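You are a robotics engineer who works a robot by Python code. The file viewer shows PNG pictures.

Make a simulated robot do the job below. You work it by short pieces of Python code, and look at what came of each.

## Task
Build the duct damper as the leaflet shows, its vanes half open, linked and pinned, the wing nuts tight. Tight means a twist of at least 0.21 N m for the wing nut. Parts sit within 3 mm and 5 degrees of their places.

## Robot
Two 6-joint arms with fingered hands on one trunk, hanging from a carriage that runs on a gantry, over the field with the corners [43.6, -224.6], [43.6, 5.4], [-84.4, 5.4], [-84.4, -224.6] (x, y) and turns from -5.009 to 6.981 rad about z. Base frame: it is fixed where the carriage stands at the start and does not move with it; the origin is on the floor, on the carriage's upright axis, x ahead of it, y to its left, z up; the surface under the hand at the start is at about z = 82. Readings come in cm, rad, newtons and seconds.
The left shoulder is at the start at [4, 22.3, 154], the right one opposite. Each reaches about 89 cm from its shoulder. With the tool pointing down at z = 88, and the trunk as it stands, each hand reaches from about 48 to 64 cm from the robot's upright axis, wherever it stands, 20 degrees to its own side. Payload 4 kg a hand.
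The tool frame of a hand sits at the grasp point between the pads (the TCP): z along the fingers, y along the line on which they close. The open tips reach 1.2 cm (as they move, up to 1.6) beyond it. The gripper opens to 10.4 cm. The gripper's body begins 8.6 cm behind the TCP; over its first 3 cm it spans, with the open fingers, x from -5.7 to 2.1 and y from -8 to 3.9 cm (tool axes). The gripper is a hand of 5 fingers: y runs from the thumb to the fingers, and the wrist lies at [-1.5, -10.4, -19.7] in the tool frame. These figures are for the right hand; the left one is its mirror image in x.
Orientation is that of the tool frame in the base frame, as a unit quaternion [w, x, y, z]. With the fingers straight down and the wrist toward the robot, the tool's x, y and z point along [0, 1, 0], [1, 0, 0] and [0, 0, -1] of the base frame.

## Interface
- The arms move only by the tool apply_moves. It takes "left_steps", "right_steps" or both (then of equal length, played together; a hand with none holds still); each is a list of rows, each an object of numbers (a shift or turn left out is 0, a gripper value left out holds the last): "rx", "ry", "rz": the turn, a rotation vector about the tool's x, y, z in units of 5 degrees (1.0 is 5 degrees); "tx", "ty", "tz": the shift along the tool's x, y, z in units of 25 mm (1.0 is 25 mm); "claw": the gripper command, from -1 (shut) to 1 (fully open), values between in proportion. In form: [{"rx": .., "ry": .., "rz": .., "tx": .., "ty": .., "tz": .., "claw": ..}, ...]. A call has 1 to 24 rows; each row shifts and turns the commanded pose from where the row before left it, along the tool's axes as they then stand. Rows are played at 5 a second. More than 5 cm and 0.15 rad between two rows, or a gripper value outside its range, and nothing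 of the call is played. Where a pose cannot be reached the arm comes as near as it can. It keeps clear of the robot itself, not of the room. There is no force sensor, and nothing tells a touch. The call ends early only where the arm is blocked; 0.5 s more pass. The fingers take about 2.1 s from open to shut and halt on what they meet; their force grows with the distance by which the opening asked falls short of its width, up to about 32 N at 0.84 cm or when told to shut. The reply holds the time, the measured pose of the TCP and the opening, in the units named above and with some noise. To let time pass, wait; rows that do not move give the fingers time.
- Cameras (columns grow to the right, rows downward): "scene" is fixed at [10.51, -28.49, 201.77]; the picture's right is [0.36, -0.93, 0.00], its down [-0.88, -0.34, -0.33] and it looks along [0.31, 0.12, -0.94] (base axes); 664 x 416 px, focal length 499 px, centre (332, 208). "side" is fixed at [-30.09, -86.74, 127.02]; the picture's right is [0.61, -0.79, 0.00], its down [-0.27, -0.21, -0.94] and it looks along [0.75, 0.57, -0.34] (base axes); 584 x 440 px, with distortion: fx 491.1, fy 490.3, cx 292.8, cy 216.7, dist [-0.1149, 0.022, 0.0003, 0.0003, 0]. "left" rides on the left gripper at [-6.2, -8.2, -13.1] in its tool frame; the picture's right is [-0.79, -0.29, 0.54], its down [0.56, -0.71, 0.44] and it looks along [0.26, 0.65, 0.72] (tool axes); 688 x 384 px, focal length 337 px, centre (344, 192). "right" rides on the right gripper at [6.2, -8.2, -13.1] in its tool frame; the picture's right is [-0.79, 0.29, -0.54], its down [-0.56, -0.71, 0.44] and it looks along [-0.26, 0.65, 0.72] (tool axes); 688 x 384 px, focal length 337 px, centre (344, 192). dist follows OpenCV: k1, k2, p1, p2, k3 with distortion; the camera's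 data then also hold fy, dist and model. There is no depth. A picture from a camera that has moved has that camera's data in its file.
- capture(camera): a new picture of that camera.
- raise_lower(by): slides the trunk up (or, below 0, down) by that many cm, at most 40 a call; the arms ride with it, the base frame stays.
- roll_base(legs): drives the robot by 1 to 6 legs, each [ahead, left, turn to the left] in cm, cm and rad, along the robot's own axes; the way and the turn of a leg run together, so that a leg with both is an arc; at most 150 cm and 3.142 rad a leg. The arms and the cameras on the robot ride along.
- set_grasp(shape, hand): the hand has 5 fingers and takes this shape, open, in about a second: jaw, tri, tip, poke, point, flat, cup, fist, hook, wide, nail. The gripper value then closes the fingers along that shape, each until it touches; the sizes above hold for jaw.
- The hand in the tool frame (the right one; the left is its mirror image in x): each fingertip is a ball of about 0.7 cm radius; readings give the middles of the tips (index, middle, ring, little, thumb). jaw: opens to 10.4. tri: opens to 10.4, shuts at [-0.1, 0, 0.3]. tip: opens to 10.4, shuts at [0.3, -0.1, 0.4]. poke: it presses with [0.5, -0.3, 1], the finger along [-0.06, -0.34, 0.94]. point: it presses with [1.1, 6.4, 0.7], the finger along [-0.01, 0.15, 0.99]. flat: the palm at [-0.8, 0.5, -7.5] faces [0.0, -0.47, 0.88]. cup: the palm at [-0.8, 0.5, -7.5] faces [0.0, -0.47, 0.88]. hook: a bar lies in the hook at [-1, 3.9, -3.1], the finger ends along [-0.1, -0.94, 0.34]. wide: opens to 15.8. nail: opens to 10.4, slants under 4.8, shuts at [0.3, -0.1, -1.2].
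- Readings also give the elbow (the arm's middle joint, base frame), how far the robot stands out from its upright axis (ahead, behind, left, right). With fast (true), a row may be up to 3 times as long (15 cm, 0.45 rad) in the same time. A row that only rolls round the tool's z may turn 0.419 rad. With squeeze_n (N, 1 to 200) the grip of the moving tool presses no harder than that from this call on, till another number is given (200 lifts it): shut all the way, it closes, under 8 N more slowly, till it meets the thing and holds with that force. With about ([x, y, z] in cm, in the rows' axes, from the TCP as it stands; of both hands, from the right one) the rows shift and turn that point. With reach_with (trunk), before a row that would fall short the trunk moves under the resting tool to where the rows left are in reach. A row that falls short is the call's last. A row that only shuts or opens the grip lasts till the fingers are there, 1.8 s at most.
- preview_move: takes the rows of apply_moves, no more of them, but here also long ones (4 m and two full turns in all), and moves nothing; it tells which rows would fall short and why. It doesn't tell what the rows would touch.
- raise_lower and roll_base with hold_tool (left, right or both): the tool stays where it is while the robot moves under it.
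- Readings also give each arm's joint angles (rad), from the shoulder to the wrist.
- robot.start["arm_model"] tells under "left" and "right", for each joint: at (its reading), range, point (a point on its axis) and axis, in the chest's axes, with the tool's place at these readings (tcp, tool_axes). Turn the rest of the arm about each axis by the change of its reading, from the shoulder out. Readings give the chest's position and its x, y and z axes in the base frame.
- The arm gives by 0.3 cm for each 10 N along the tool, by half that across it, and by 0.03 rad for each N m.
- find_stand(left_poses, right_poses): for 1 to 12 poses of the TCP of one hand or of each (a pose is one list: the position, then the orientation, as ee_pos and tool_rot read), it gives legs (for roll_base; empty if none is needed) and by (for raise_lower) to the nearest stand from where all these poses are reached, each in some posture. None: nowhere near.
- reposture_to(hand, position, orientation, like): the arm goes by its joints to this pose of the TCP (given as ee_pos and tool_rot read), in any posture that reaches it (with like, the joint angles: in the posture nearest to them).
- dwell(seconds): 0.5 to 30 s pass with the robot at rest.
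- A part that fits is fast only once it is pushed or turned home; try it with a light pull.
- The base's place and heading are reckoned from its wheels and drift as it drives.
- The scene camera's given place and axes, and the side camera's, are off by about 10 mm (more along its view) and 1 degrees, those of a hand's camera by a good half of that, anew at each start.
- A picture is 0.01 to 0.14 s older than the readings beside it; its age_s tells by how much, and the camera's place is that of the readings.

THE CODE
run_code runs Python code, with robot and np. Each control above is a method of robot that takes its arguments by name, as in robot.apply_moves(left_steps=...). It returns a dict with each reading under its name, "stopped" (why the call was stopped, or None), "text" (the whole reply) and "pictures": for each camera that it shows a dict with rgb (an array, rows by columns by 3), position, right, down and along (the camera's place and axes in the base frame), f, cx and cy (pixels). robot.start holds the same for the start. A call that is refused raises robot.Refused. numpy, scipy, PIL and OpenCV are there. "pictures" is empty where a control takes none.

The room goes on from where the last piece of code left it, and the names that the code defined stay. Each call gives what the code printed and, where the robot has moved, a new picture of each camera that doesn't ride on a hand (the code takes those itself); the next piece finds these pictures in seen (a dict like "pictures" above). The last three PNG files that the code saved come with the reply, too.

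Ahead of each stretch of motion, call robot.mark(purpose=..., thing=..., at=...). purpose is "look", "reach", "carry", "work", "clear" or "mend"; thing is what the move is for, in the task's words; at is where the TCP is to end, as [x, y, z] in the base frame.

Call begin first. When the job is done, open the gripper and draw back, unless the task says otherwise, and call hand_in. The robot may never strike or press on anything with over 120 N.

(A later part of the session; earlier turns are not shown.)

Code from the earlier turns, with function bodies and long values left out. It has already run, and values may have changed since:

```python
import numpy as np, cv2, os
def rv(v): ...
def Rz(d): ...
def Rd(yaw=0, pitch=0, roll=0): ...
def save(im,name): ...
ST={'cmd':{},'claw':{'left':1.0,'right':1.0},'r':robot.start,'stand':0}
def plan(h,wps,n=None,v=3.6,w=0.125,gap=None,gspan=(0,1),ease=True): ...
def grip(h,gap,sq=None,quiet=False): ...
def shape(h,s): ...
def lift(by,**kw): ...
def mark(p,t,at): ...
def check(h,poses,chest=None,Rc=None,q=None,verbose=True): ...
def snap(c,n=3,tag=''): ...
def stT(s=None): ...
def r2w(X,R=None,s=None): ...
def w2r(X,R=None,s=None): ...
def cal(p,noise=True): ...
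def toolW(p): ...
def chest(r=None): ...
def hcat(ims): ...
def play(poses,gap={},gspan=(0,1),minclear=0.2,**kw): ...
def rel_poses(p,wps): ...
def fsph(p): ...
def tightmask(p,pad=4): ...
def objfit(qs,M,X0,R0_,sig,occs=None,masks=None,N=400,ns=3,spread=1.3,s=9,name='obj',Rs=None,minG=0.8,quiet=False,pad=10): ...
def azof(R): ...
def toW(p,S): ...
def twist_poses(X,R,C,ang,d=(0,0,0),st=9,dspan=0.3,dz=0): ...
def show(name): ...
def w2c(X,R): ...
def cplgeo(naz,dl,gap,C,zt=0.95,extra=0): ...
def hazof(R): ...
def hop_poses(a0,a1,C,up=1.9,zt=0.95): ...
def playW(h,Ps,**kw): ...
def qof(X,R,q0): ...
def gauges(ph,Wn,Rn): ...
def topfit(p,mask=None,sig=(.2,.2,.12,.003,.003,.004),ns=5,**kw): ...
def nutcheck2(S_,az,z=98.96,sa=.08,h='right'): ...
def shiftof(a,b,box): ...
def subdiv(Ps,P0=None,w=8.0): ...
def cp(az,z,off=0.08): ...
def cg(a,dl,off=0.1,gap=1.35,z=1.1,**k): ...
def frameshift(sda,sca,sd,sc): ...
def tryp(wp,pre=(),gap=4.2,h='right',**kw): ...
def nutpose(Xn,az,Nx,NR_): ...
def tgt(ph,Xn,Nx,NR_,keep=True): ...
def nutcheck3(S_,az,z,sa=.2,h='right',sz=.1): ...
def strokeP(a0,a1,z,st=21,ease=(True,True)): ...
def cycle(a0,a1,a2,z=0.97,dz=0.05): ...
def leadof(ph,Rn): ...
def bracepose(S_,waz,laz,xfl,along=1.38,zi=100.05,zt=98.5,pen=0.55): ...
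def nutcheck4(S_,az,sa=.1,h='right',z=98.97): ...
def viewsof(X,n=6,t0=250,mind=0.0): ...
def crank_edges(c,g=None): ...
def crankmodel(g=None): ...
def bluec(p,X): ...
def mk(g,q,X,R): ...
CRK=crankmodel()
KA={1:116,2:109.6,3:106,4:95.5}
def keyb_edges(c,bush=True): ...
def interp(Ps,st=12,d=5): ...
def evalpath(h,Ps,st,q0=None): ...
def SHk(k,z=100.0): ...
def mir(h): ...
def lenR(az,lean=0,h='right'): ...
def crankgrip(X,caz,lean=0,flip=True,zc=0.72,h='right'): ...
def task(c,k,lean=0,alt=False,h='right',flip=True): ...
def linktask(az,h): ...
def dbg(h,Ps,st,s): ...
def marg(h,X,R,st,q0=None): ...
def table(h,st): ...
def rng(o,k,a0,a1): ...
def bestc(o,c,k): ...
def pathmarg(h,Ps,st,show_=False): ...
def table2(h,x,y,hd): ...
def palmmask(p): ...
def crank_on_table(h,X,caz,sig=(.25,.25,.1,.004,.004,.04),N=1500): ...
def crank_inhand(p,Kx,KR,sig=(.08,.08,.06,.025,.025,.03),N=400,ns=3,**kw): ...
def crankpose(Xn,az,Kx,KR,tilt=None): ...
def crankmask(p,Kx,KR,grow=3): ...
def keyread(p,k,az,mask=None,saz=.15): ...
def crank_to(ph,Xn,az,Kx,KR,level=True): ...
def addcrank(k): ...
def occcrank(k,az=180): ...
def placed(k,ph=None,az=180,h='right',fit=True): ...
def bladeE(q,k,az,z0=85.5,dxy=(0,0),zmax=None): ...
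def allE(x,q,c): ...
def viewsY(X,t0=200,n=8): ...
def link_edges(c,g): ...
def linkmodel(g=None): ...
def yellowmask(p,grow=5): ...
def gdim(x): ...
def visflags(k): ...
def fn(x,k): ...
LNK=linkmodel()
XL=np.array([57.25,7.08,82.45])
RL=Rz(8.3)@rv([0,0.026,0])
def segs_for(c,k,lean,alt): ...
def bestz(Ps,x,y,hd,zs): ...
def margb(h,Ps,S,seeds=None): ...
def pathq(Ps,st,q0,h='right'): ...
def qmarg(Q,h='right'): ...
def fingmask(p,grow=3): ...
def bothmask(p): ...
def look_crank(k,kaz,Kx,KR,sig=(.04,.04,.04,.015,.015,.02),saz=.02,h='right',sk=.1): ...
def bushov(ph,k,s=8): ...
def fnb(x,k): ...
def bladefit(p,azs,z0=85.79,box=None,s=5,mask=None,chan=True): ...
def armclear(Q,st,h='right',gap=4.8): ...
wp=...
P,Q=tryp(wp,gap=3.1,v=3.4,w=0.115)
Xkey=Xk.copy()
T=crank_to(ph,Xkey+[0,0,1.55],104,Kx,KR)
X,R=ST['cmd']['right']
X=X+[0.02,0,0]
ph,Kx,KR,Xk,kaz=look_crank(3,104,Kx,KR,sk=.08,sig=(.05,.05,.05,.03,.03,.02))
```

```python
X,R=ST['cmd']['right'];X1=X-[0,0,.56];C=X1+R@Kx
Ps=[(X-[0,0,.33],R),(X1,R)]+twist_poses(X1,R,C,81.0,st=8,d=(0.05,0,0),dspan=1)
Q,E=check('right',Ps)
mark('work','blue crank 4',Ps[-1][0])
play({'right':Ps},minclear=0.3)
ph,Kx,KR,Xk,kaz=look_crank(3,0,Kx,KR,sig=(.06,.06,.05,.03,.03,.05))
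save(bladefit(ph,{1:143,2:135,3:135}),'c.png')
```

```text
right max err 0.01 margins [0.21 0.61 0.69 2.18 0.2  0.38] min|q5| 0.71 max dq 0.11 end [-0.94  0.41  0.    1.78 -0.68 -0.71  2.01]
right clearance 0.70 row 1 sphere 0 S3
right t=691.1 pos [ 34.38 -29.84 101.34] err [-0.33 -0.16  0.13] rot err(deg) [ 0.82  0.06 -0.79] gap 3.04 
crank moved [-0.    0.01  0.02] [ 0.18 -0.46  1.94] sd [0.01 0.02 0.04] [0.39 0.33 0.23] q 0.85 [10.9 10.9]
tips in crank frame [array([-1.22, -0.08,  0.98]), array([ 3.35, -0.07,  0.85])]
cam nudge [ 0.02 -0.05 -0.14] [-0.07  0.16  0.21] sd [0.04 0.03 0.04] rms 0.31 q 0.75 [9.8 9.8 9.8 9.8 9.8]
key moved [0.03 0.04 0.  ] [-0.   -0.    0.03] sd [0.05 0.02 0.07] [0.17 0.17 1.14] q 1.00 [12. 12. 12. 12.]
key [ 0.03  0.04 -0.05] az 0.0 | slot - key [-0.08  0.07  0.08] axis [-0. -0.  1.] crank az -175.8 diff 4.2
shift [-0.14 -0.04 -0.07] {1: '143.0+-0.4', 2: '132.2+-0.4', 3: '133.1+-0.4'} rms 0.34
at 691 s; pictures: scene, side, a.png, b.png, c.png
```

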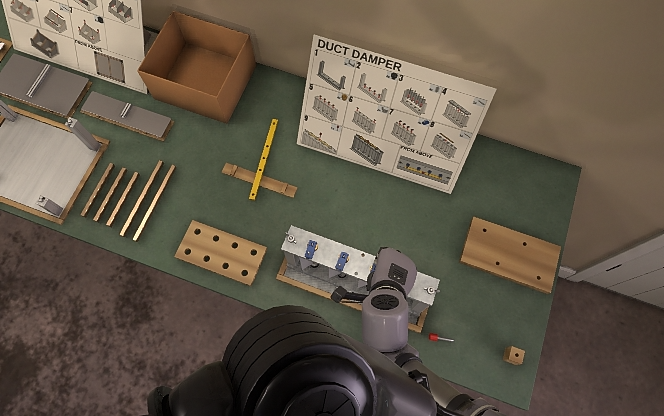

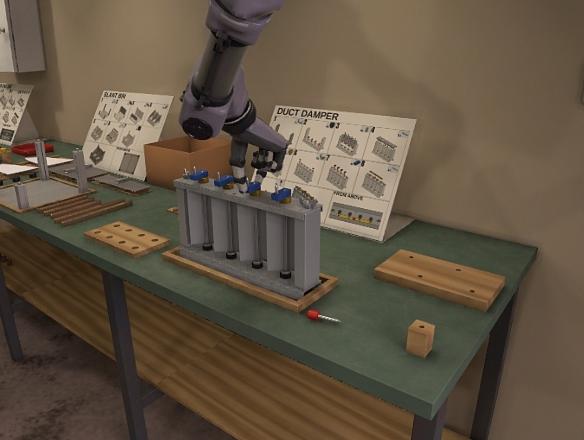

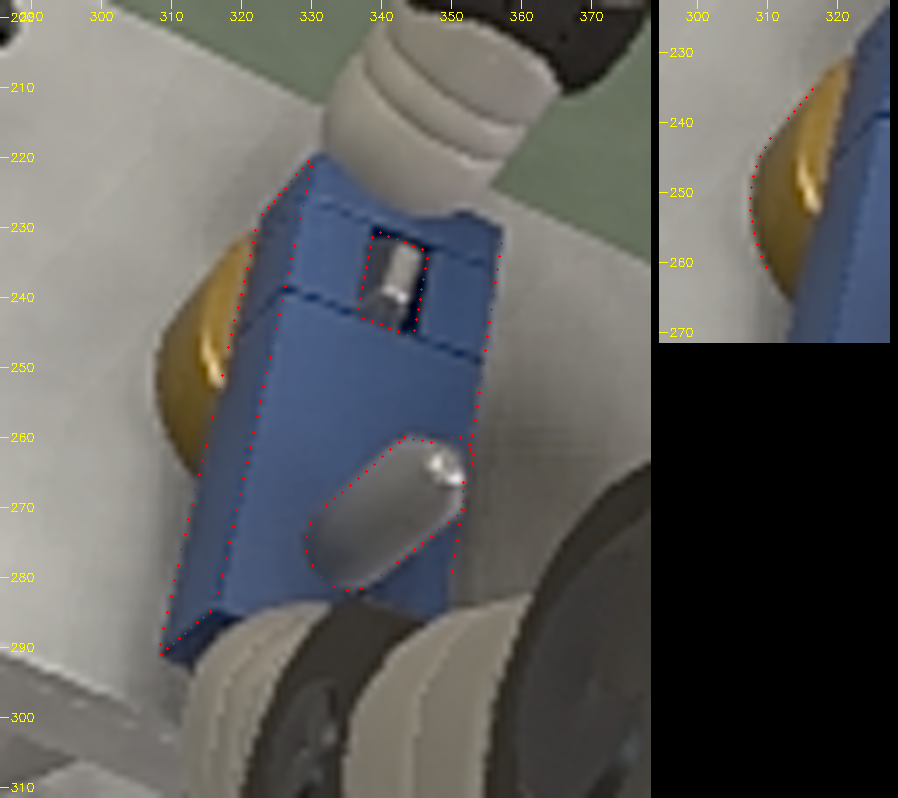

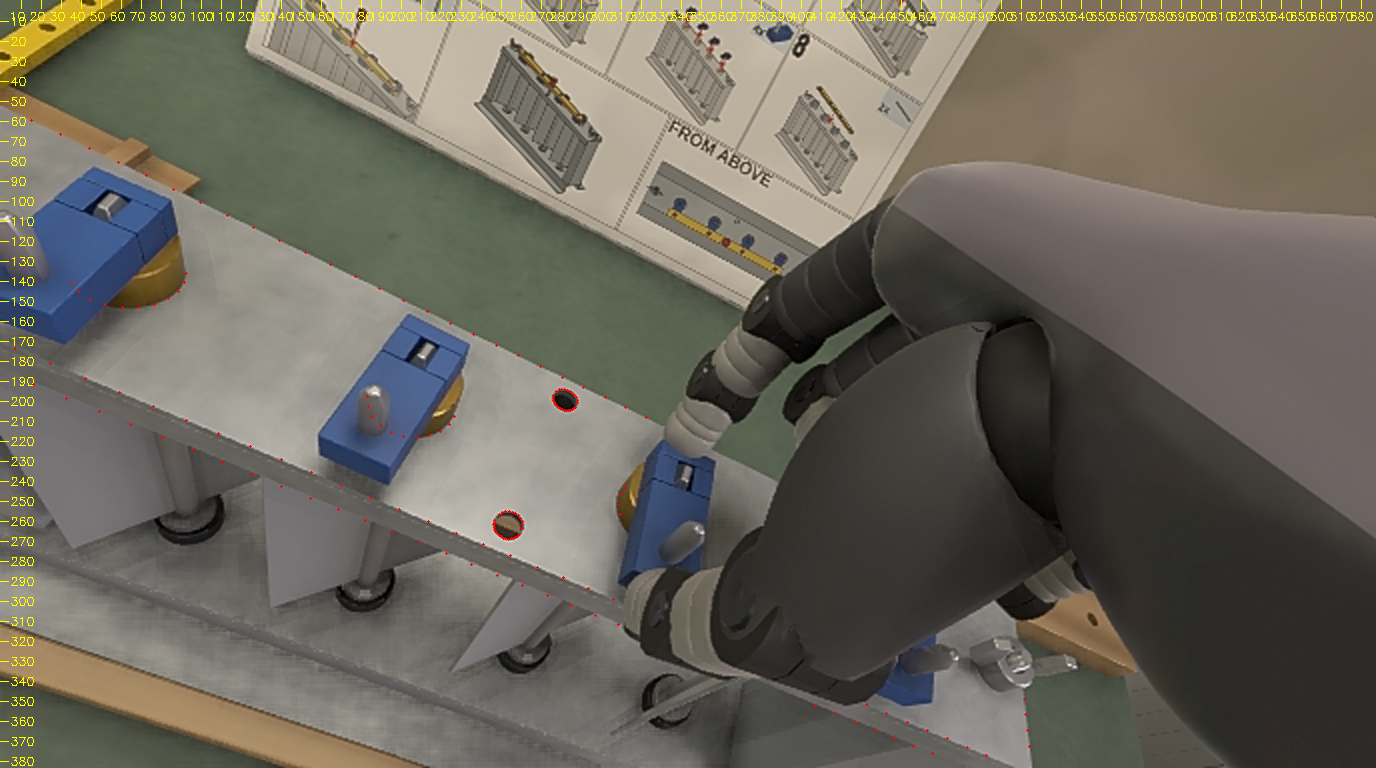

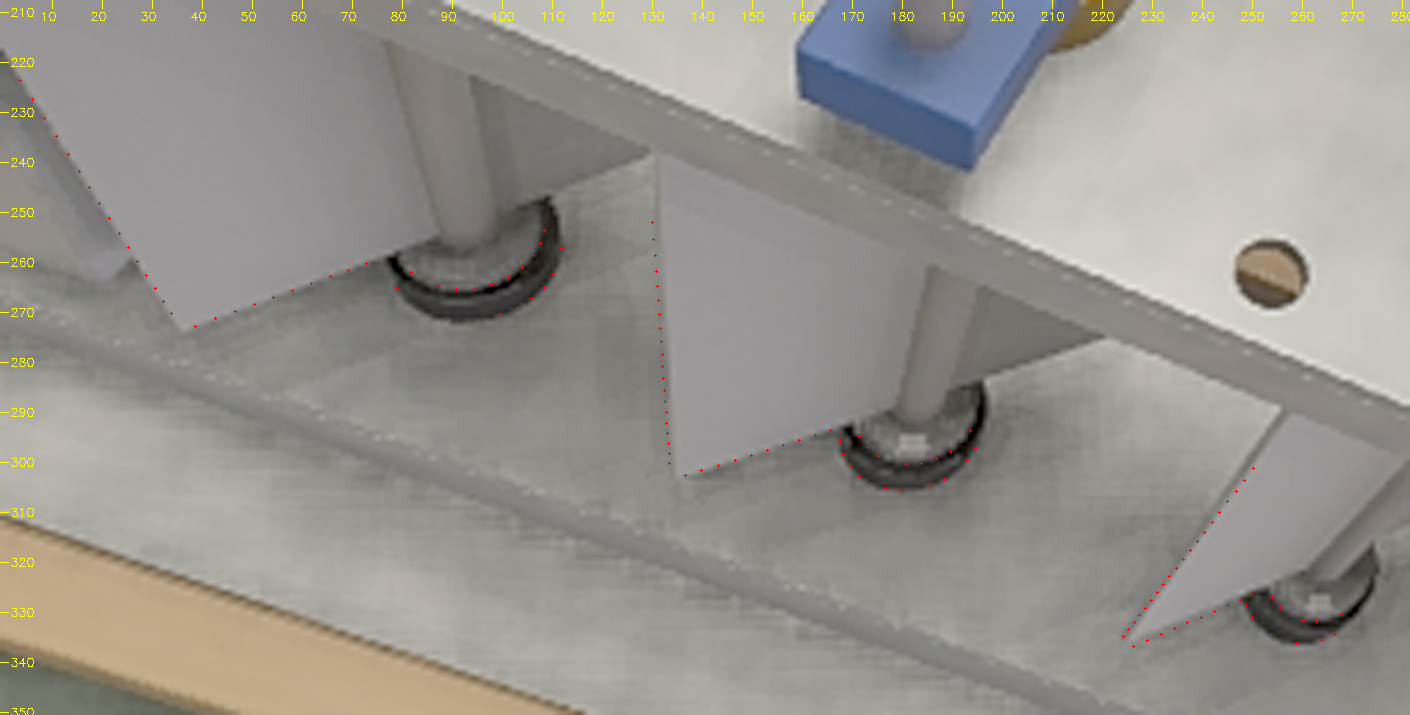

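```python
X,R=ST['cmd']['right'];C=X+R@Kx
tw=lambda a,d=(0,0,0):(C+Rz(a)@(X-C)+np.array(d),Rz(a)@R)
play({'right':[tw(2.0),tw(2.0),tw(-2,(0.03,-0.03,0)),tw(-4.8,(0.05,-0.05,0))]},minclear=-5)
ph,Kx,KR,Xk,kaz=look_crank(3,0,Kx,KR)
save(bladefit(ph,{1:143,2:133,3:135}),'c.png')
```

```text
right clearance 0.86 row 2 sphere 4 B3
right t=692.4 pos [ 34.46 -29.71 101.41] err [-0.27 -0.06  0.2 ] rot err(deg) [ 0.67 -0.05 -0.89] gap 3.03 
crank moved [ 0.01 -0.01  0.03] [ 0.43  0.25 -0.46] sd [0.01 0.02 0.03] [0.35 0.31 0.23] q 0.83 [11. 11.]
tips in crank frame [array([-1.22, -0.04,  1.02]), array([ 3.34, -0.07,  0.86])]
cam nudge [ 0.06 -0.1  -0.15] [-0.03  0.19  0.22] sd [0.04 0.03 0.03] rms 0.30 q 0.75 [10.1 10.1 10.1 10.1 10.1]
key moved [0.04 0.02 0.01] [ 0.   -0.    0.03] sd [0.05 0.02 0.07] [0.17 0.17 1.14] q 1.00 [12. 12. 12. 12.]
key [ 0.04  0.02 -0.04] az 0.0 | slot - key [-0.03  0.09  0.05] axis [ 0.   -0.01  1.  ] crank az 179.9 diff -0.1
shift [-0.15 -0.03 -0.07] {1: '143.0+-0.4', 2: '138.2+-0.9', 3: '134.9+-0.4'} rms 0.31
at 692 s; pictures: scene, side, a.png, b.png, c.png
```

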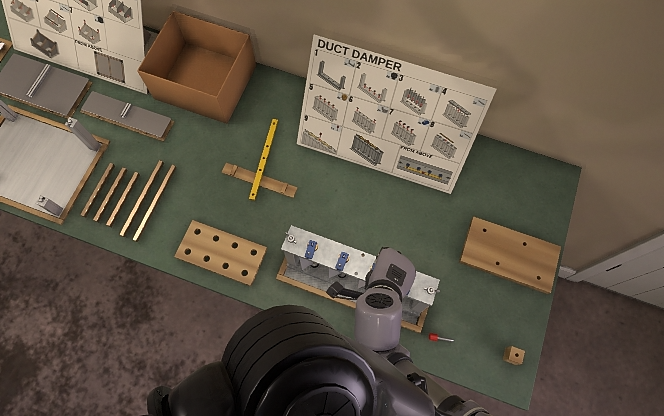

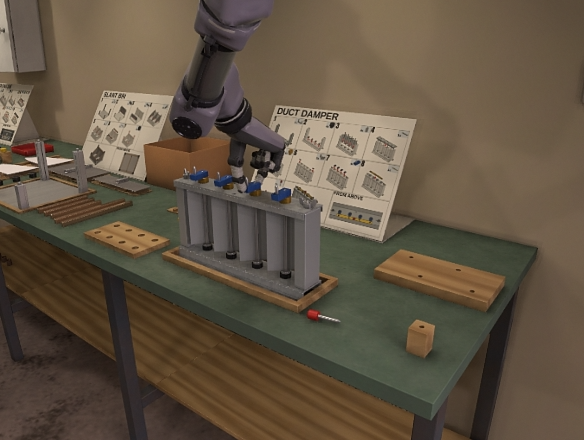

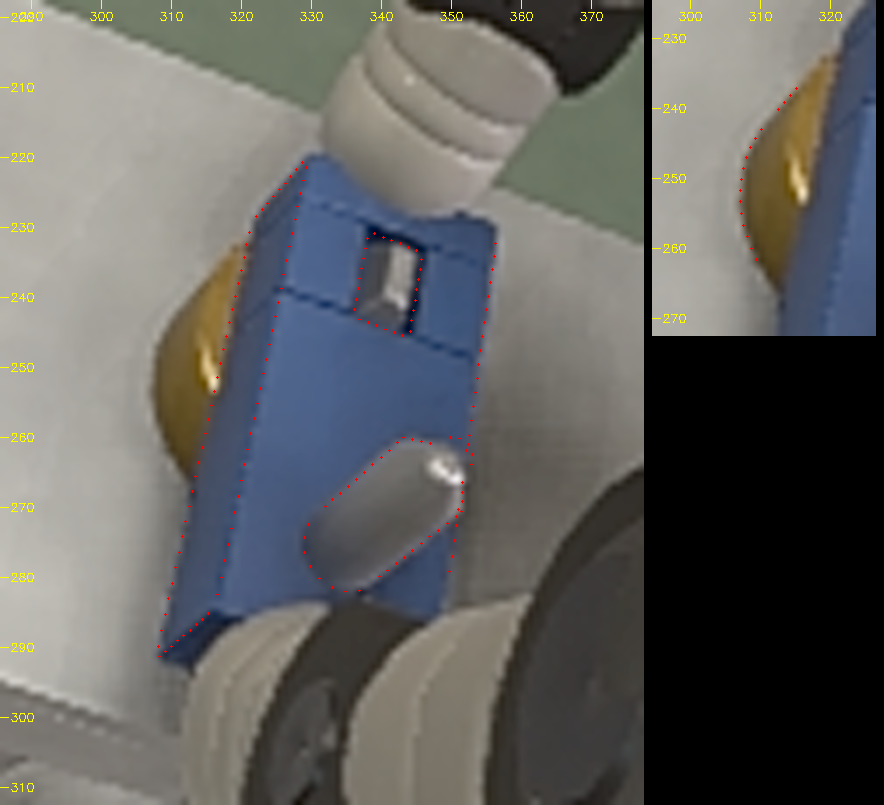

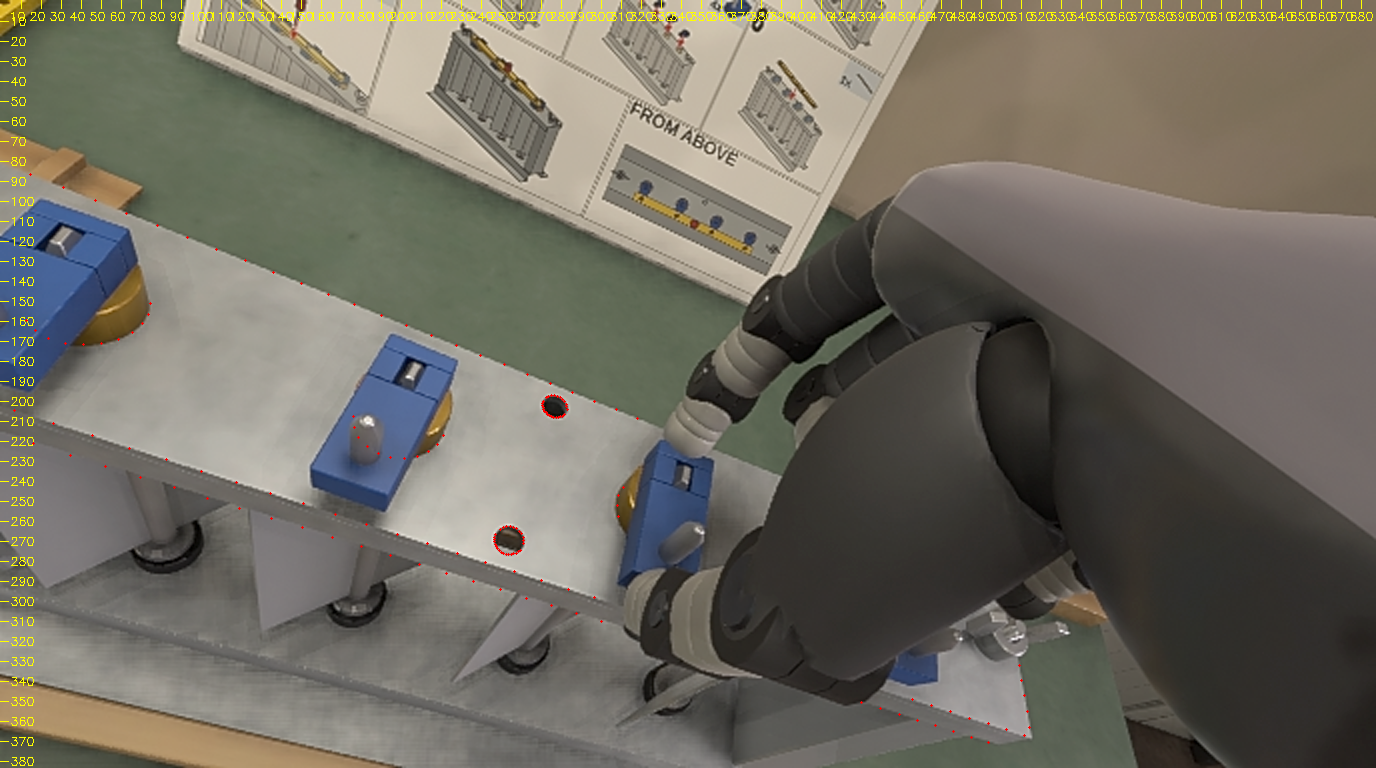

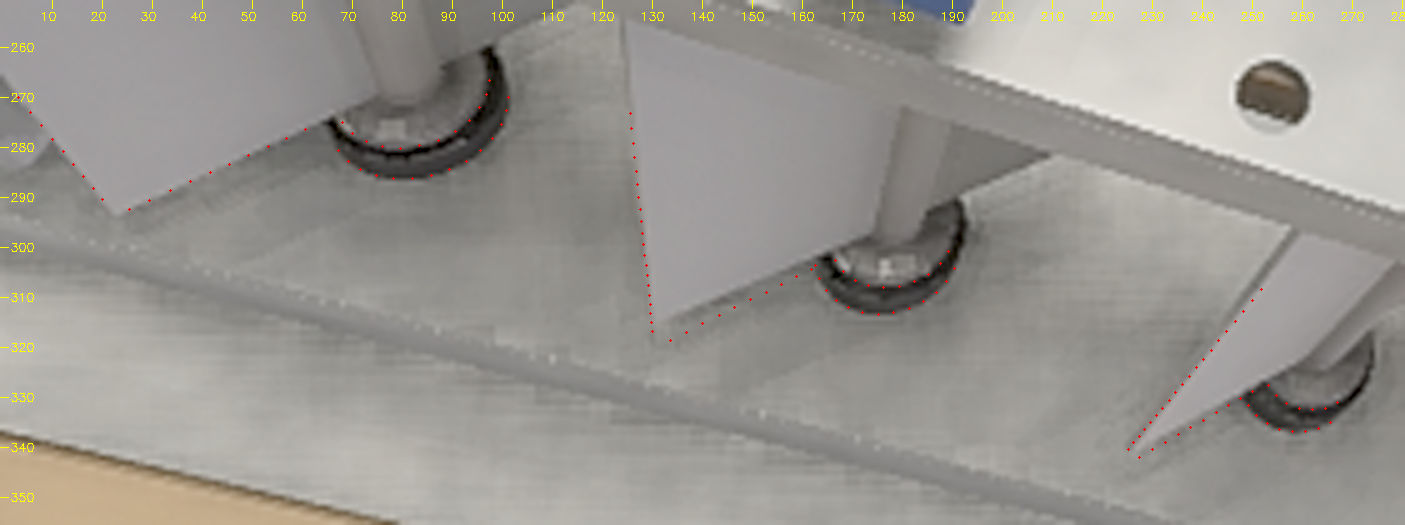

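```python
X,R=ST['cmd']['right'];mark('clear','blue crank 4',X+[0,0,4])
grip('right',4.8,8)
play({'right':plan('right',[(X+[0,0,4.4],R)],v=2.0)},minclear=-5)
addcrank(3);occcrank(3)
ph=snap('right',4);save(topfit(ph,bothmask(ph),sig=(.25,.25,.15,.004,.004,.005),ns=8),'b.png');ims=[];CK={}
def placed(k,ph,az=180):
    X,R,im=objfit([cal(ph)],CRK,SHk(k,100.05),Rz(az),(.08,.08,.06,.02,.025,.06),occs=[toW(ph,fsph(ph)+[0,0,0,0.05])],masks=[palmmask(ph)&tightmask(ph,2)],name='crank',N=1000,ns=4,pad=8,s=5,quiet=True)
    print('crank',k,X-SHk(k,100.05),'az %.1f'%(azof(R)%360),'axis',R[:,2],'pin',X+R@[2.1,0,2.5]-SHk(k,100.05));return X,R,im
for k in(1,2,3,4):
    try: X,R,im=placed(k,ph);CK[k]=(X,R);ims.append(im)
    except Exception as e: print(k,e)
save(hcat(ims),'a.png')
```

```text
right t=694.1 pos [ 34.48 -29.65 101.25] err [-0.25 -0.    0.04] rot err(deg) [ 0.67 -0.05 -0.89] gap 4.75 
tips [[0.8, 3.01, 0.38], [-0.98, -0.37, -4.86], [-2.59, -0.63, -5.53], [-4.2, -1.02, -6.26], [-0.13, -3.23, 0.29]]
right t=695.3 pos [ 34.48 -29.7  105.72] err [-0.25 -0.05  0.11] rot err(deg) [ 0.76  0.02 -0.88] gap 4.74 
cam nudge [ 0.05 -0.06 -0.05] [0.11 0.18 0.21] sd [0.06 0.04 0.04] rms 0.30 q 0.74 [9.6 9.6 9.6 9.6 9.6]
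crank 1 [-0.05  0.04  0.03] az 184.0 axis [-0.05 -0.01  1.  ] pin [-2.25 -0.13  2.43]
crank 2 [-0.02  0.01  0.08] az 178.6 axis [-0.07  0.02  1.  ] pin [-2.3   0.12  2.41]
crank 3 [0.02 0.11 0.02] az 180.0 axis [-0.03 -0.01  1.  ] pin [-2.14  0.09  2.46]
crank 4 [-0.32 -0.07 -0.03] az 178.5 axis [-0.02 -0.    1.  ] pin [-2.46 -0.02  2.44]
at 695 s; pictures: scene, side, b.png, a.png
```

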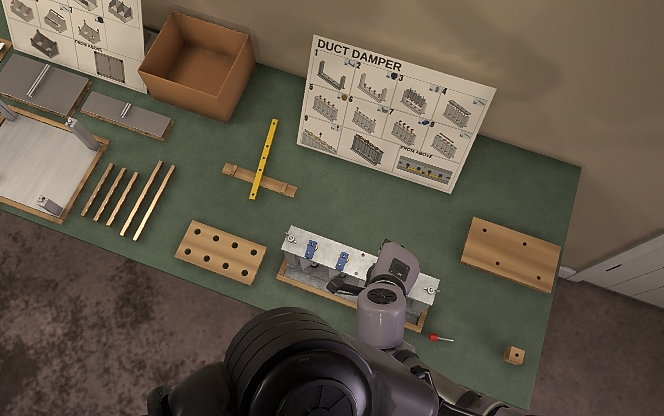

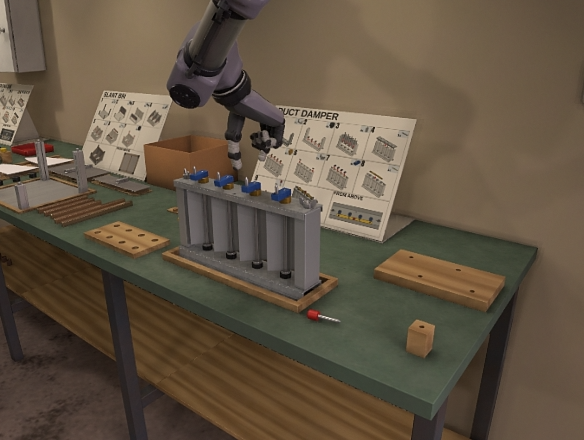

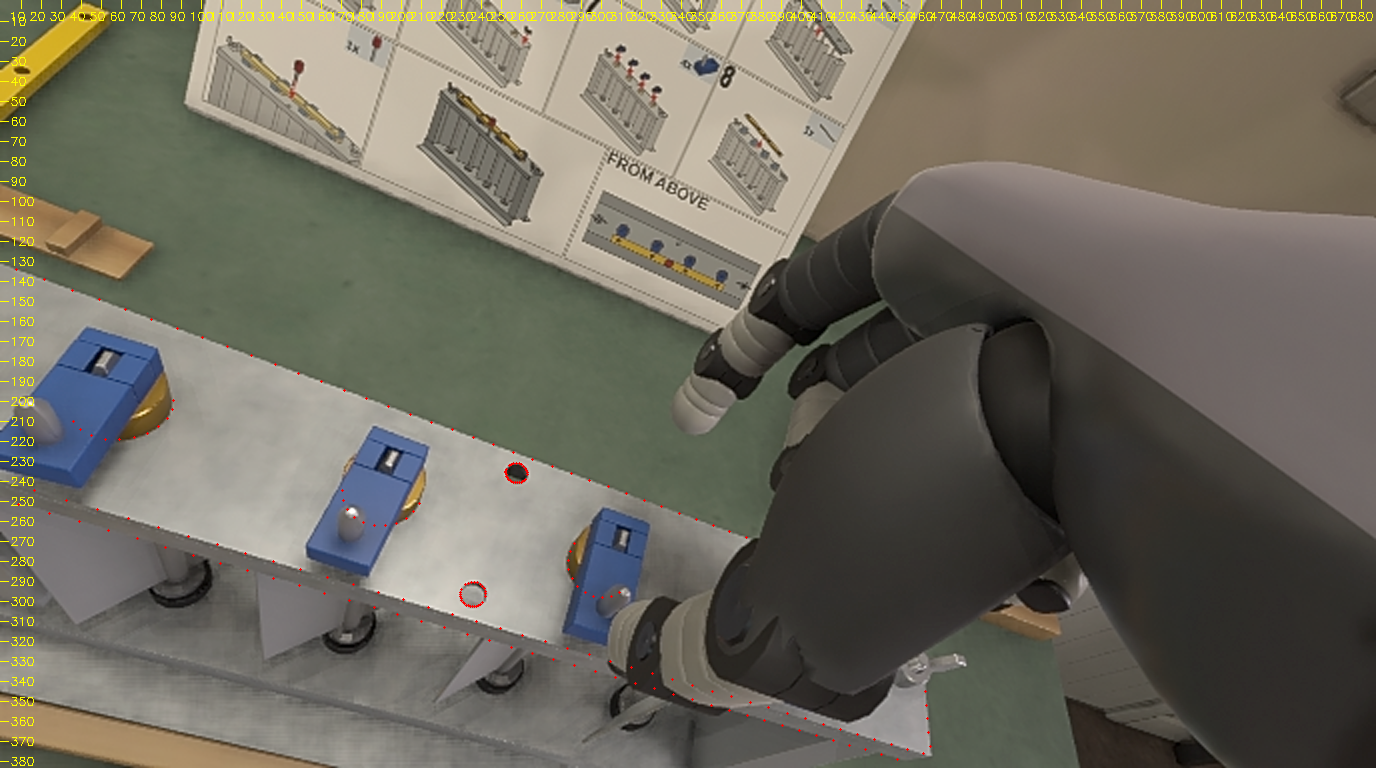

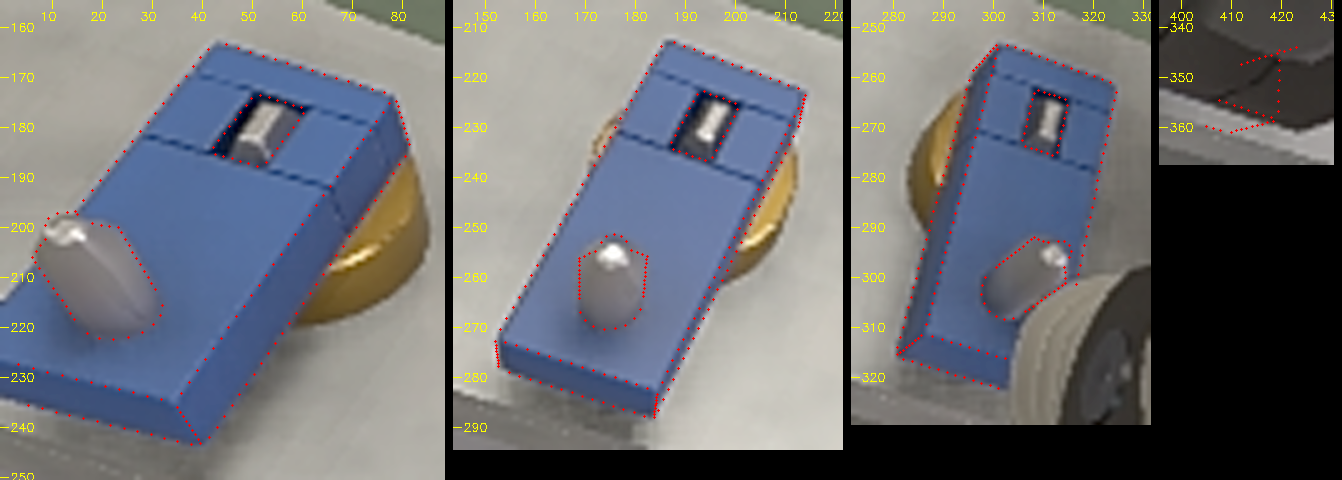

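```python
ch,Rch=r2w(*chest());hd=azof(Rch);print(ch,hd);q0=np.array(ST['r']['right_joint angles'])
LC=np.array([-0.08,0.0,0.38])   # pinch centre for tri in the tool frame
def linkgrip(X,R,zc=0.45):
    Rt=R@Rd(90);return (X+R@[0,0,zc]-Rt@LC,Rt)
G=linkgrip(XL,RL);print(G)
zs=[130,132,134,136,138,140];S=[(ch[0],ch[1],z,hd) for z in zs];m,QB=margb('right',[G,(G[0]+[0,0,3.5],G[1])],S);print(m.round(2))
for i in(1,2,3): print(zs[i],armclear(QB[i],S[i],gap=3.5),np.degrees(QB[i][0]).round(0))
X0,R0w=r2w(*ST['cmd']['right']);zt=135;dz=ch[2]-zt;H=(G[0]+[0,0,3.5+dz],G[1]);res=[]
for m1 in[((40,-18,107),30),((44,-15,108),45),((42,-8,107),30),((45,-5,106),45),((42,-5,106),50),((46,-10,104),50),((40,0,106),40)]:
    for ln in(0,-10):
        Ps=interp([(X0,R0w),(np.array(m1[0],float),Rz(m1[1])@rv([np.radians(ln),0,0])@Rd(0)),H],7,3);Q=pathq(Ps,(ch[0],ch[1],ch[2],hd),q0)
        if Q is not None: res.append((round(qmarg(Q),2),np.abs(np.diff(Q,axis=0)).max().round(2),len(Ps),m1,ln))
for r in sorted(res,key=lambda r:-r[0])[:6]: print(r)
```

```text
[-11.41 -18.1  160.47] 59.48266838763157
(array([57.19,  7.07, 83.28]), array([[-0.99, -0.14, -0.03],
       [-0.14,  0.99, -0.  ],
       [ 0.03, -0.  , -1.  ]]))
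[ 0.65  0.57  0.48  0.36  0.2  -1.  ]
132 ((np.float64(-2.26), np.int64(1), np.int64(43), 'P2'), (np.float64(-2.26), np.int64(1), np.int64(43), 'P2')) [ 30.  31.   0.  59.  58. -72. -58.]
134 ((np.float64(-0.31), np.int64(1), np.int64(43), 'P2'), (np.float64(-0.31), np.int64(1), np.int64(43), 'P2')) [ 31.  29.   0.  53.  58. -70. -62.]
136 ((np.float64(0.9), np.int64(0), np.int64(0), 'table'), (np.float64(1.83), np.int64(1), np.int64(43), 'P2')) [ 34.  28.   0.  47.  58. -67. -66.]
(np.float64(0.13), np.float64(0.22), 18, ((40, -18, 107), 30), 0)
(np.float64(0.13), np.float64(0.24), 19, ((40, -18, 107), 30), -10)
(np.float64(0.13), np.float64(0.22), 18, ((44, -15, 108), 45), 0)
(np.float64(0.13), np.float64(0.24), 19, ((44, -15, 108), 45), -10)
(np.float64(0.13), np.float64(0.21), 19, ((42, -8, 107), 30), 0)
(np.float64(0.13), np.float64(0.22), 19, ((42, -8, 107), 30), -10)
at 695 s; pictures: none, as the robot has not moved
```

```python
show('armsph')
Pl=[(np.array([33.2,-25.96,101.95]),Rd(0)),(np.array([33.2,-25.96,105]),Rd(0))]
for st in[(ch[0],ch[1],hd),(-8,-10,55),(-6,-6,50),(-8,-2,45),(-10,2,40),(-4,0,45),(-2,-10,55),(-4,-14,60)]:
    zs=[136,137,138,140,142,144,146];S=[(st[0],st[1],z,st[2]) for z in zs];m,QB=margb('right',[G,(G[0]+[0,0,0.7],G[1])],S)
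    zp=[152,156,159,162];mp,_=margb('right',Pl,[(st[0],st[1],z,st[2]) for z in zp])
    print(np.round(st,0),[(z,float(round(m[i],2)),float(armclear(QB[i],S[i],gap=3.5)[1][0])) for i,z in enumerate(zs) if m[i]>0.1],mp.round(2))
```

```text
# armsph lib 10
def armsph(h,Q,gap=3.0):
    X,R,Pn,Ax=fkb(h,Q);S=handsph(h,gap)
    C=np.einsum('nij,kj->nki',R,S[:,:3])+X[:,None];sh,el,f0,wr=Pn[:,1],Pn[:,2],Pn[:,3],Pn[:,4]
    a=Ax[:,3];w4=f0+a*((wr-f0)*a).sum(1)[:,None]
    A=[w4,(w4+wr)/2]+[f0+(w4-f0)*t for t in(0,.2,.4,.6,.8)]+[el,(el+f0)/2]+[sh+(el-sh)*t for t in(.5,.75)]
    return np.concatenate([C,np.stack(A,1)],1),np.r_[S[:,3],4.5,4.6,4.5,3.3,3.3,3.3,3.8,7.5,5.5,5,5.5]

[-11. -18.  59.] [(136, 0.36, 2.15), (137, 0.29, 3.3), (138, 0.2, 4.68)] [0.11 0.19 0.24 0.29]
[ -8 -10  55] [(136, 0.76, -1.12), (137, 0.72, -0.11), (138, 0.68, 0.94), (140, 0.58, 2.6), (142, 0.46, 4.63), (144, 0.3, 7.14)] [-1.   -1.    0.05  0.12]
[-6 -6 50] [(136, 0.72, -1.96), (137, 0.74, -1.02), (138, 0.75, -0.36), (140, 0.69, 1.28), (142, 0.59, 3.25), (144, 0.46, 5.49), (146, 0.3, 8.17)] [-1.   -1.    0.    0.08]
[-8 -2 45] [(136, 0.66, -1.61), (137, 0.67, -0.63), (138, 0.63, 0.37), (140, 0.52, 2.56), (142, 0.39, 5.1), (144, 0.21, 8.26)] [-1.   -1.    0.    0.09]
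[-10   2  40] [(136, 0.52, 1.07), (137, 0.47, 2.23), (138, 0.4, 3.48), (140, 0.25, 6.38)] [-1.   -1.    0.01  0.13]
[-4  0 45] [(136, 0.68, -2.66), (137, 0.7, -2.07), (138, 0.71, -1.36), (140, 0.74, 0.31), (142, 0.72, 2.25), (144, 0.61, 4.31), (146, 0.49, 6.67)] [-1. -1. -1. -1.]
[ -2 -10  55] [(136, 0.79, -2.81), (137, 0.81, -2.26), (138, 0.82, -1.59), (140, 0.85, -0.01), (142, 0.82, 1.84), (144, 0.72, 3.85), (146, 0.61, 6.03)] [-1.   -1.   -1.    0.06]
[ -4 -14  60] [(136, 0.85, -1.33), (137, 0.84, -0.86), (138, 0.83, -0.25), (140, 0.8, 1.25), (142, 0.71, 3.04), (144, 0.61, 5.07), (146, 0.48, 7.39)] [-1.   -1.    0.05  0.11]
at 695 s; pictures: none, as the robot has not moved
```

```python
zt=137.5;dz=ch[2]-zt
mark('reach','yellow link',w2r(G[0]))
shape('right','tri')
P,Q=tryp([w2r([44,-15,108],Rd(45)),w2r(G[0]+[0,0,dz],G[1])],gap=6,w=0.12)
play({'right':P},gap={'right':3.6},gspan=(0,0.6),minclear=1.0)
q1=np.array(ST['r']['right_joint angles']);c1,R1=r2w(*chest());print(c1,armclear(q1[None],(c1[0],c1[1],zt,azof(R1)),gap=3.6))
```

```text
right max err 0.01 margins [0.15 0.88 0.54 1.85 0.87 1.03] min|q5| 0.67 max dq 0.27 end [ 0.63  0.48  0.    0.7   1.01 -1.14 -1.23]
18 rows
right clearance 2.99 row 0 sphere 8 P3
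right t=700.6 pos [ 57.48   6.64 106.73] err [ 0.11 -0.33  0.48] rot err(deg) [ 0.55  0.16 -0.51] gap 3.48 
[-11.41 -18.1  160.48] ((np.float64(1.33), np.int64(0), np.int64(8), 'table'), (np.float64(3.85), np.int64(0), np.int64(43), 'P1'))
at 701 s; pictures: scene, side
```

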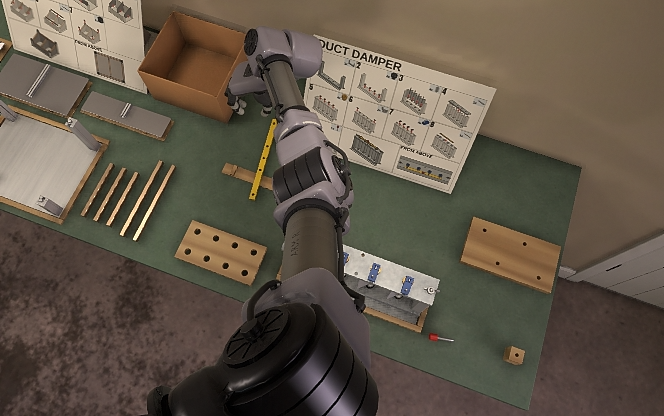

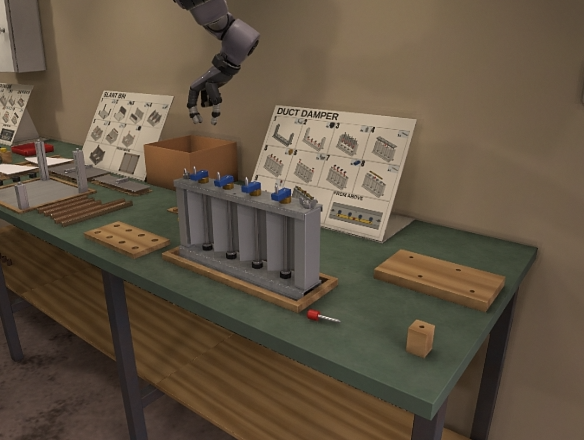

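```python
lift(-20)
def link_on_table(X,R,sig=(.4,.4,.15,.005,.004,.012),N=2000):
    ph=snap('right',4);q=cal(ph)
    X,R,im=objfit([q],LNK,X,R,sig,masks=[palmmask(ph)&tightmask(ph,4)],occs=[toW(ph,fsph(ph)+[0,0,0,0.1])],N=N,ns=4,name='link',s=4);save(im,'a.png')
    Xw,Rw=toolW(ph);print('link',X,'az %.2f'%azof(R),'tips in link frame',[(R.T@(Xw+Rw@x-X)).round(2) for x in ph['tips'][[0,1,4]]],'tool x in link frame',R.T@Rw[:,0]);return ph,X,R
ph,Xl,Rl=link_on_table(XL,RL);save(ph['rgb'],'b.png')
```

```text
left t=703.5 pos [-21.35  42.58 103.34] err [ 0.36 -0.32  0.13] rot err(deg) [ 0.27  0.09 -0.22] gap 3.36 
right t=703.5 pos [57.37  6.53 86.78] err [ 0.   -0.44  0.53] rot err(deg) [ 0.55  0.04 -0.74] gap 3.48 
link moved [-0.11  0.06 -0.05] [ 0.09 -0.19  0.14] sd [0.01 0.01 0.01] [0.25 0.1  0.06] q 0.85 [11.6 11.6 11.6 11.6]
link [57.14  7.14 82.4 ] az 8.44 tips in link frame [array([-0.66,  1.93,  3.97]), array([1.16, 1.88, 4.15]), array([ 0.08, -3.18,  4.11])] tool x in link frame [-1.    0.01  0.  ]
at 704 s; pictures: scene, side, a.png, b.png
```

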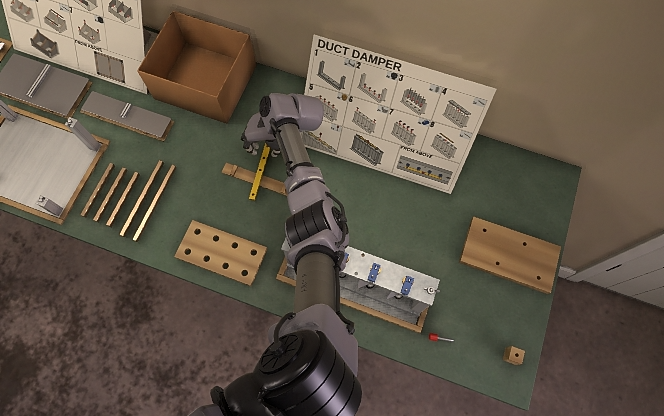

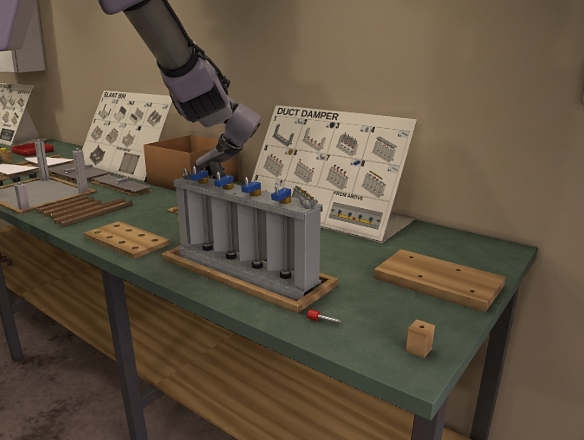

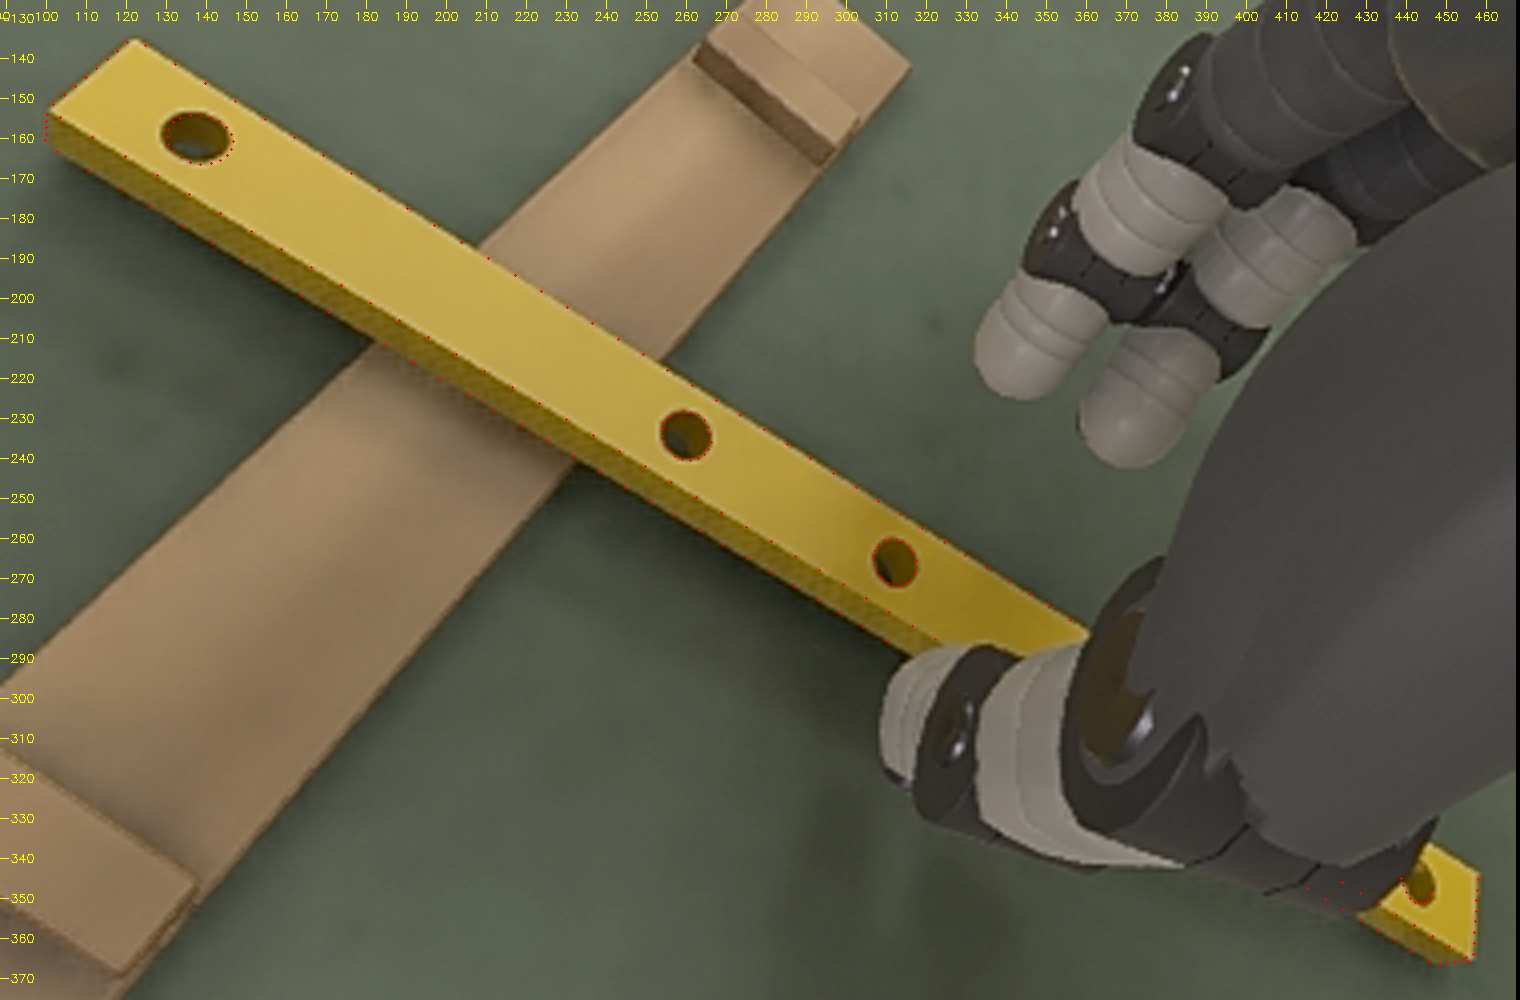

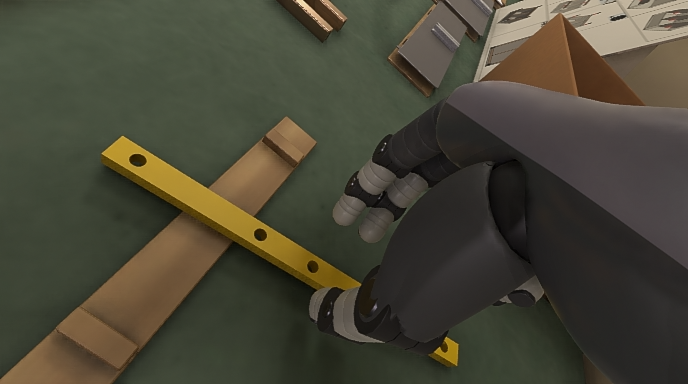

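```python
X,R=ST['cmd']['right'];A_,_=stT();d=A_.T@Rl@np.array([-0.14,0.64,0])
play({'right':[(X+d*0.6,R),(X+d,R)]},minclear=-5);lift(-3.45)
ph,Xl,Rl=link_on_table(Xl,Rl,sig=(.2,.2,.15,.005,.004,.006),N=800)
```

```text
right t=704.4 pos [57.23  7.12 86.75] err [ 0.09 -0.46  0.49] rot err(deg) [ 0.55  0.04 -0.74] gap 3.48 
left t=705.5 pos [-21.35  42.67  99.93] err [ 0.36 -0.23  0.17] rot err(deg) [ 0.27  0.09 -0.22] gap 3.36 
right t=705.5 pos [57.26  7.14 83.23] err [ 0.12 -0.44  0.42] rot err(deg) [ 0.55  0.04 -0.74] gap 3.48 
link moved [-0.07  0.07 -0.03] [0.01 0.08 0.04] sd [0.01 0.01 0.01] [0.23 0.08 0.05] q 0.93 [11.6 11.6 11.6 11.6]
link [57.07  7.2  82.37] az 8.48 tips in link frame [array([-0.74,  2.69,  0.4 ]), array([1.08, 2.64, 0.58]), array([ 0.  , -2.42,  0.55])] tool x in link frame [-1.    0.01  0.  ]
at 705 s; pictures: scene, side, a.png
```

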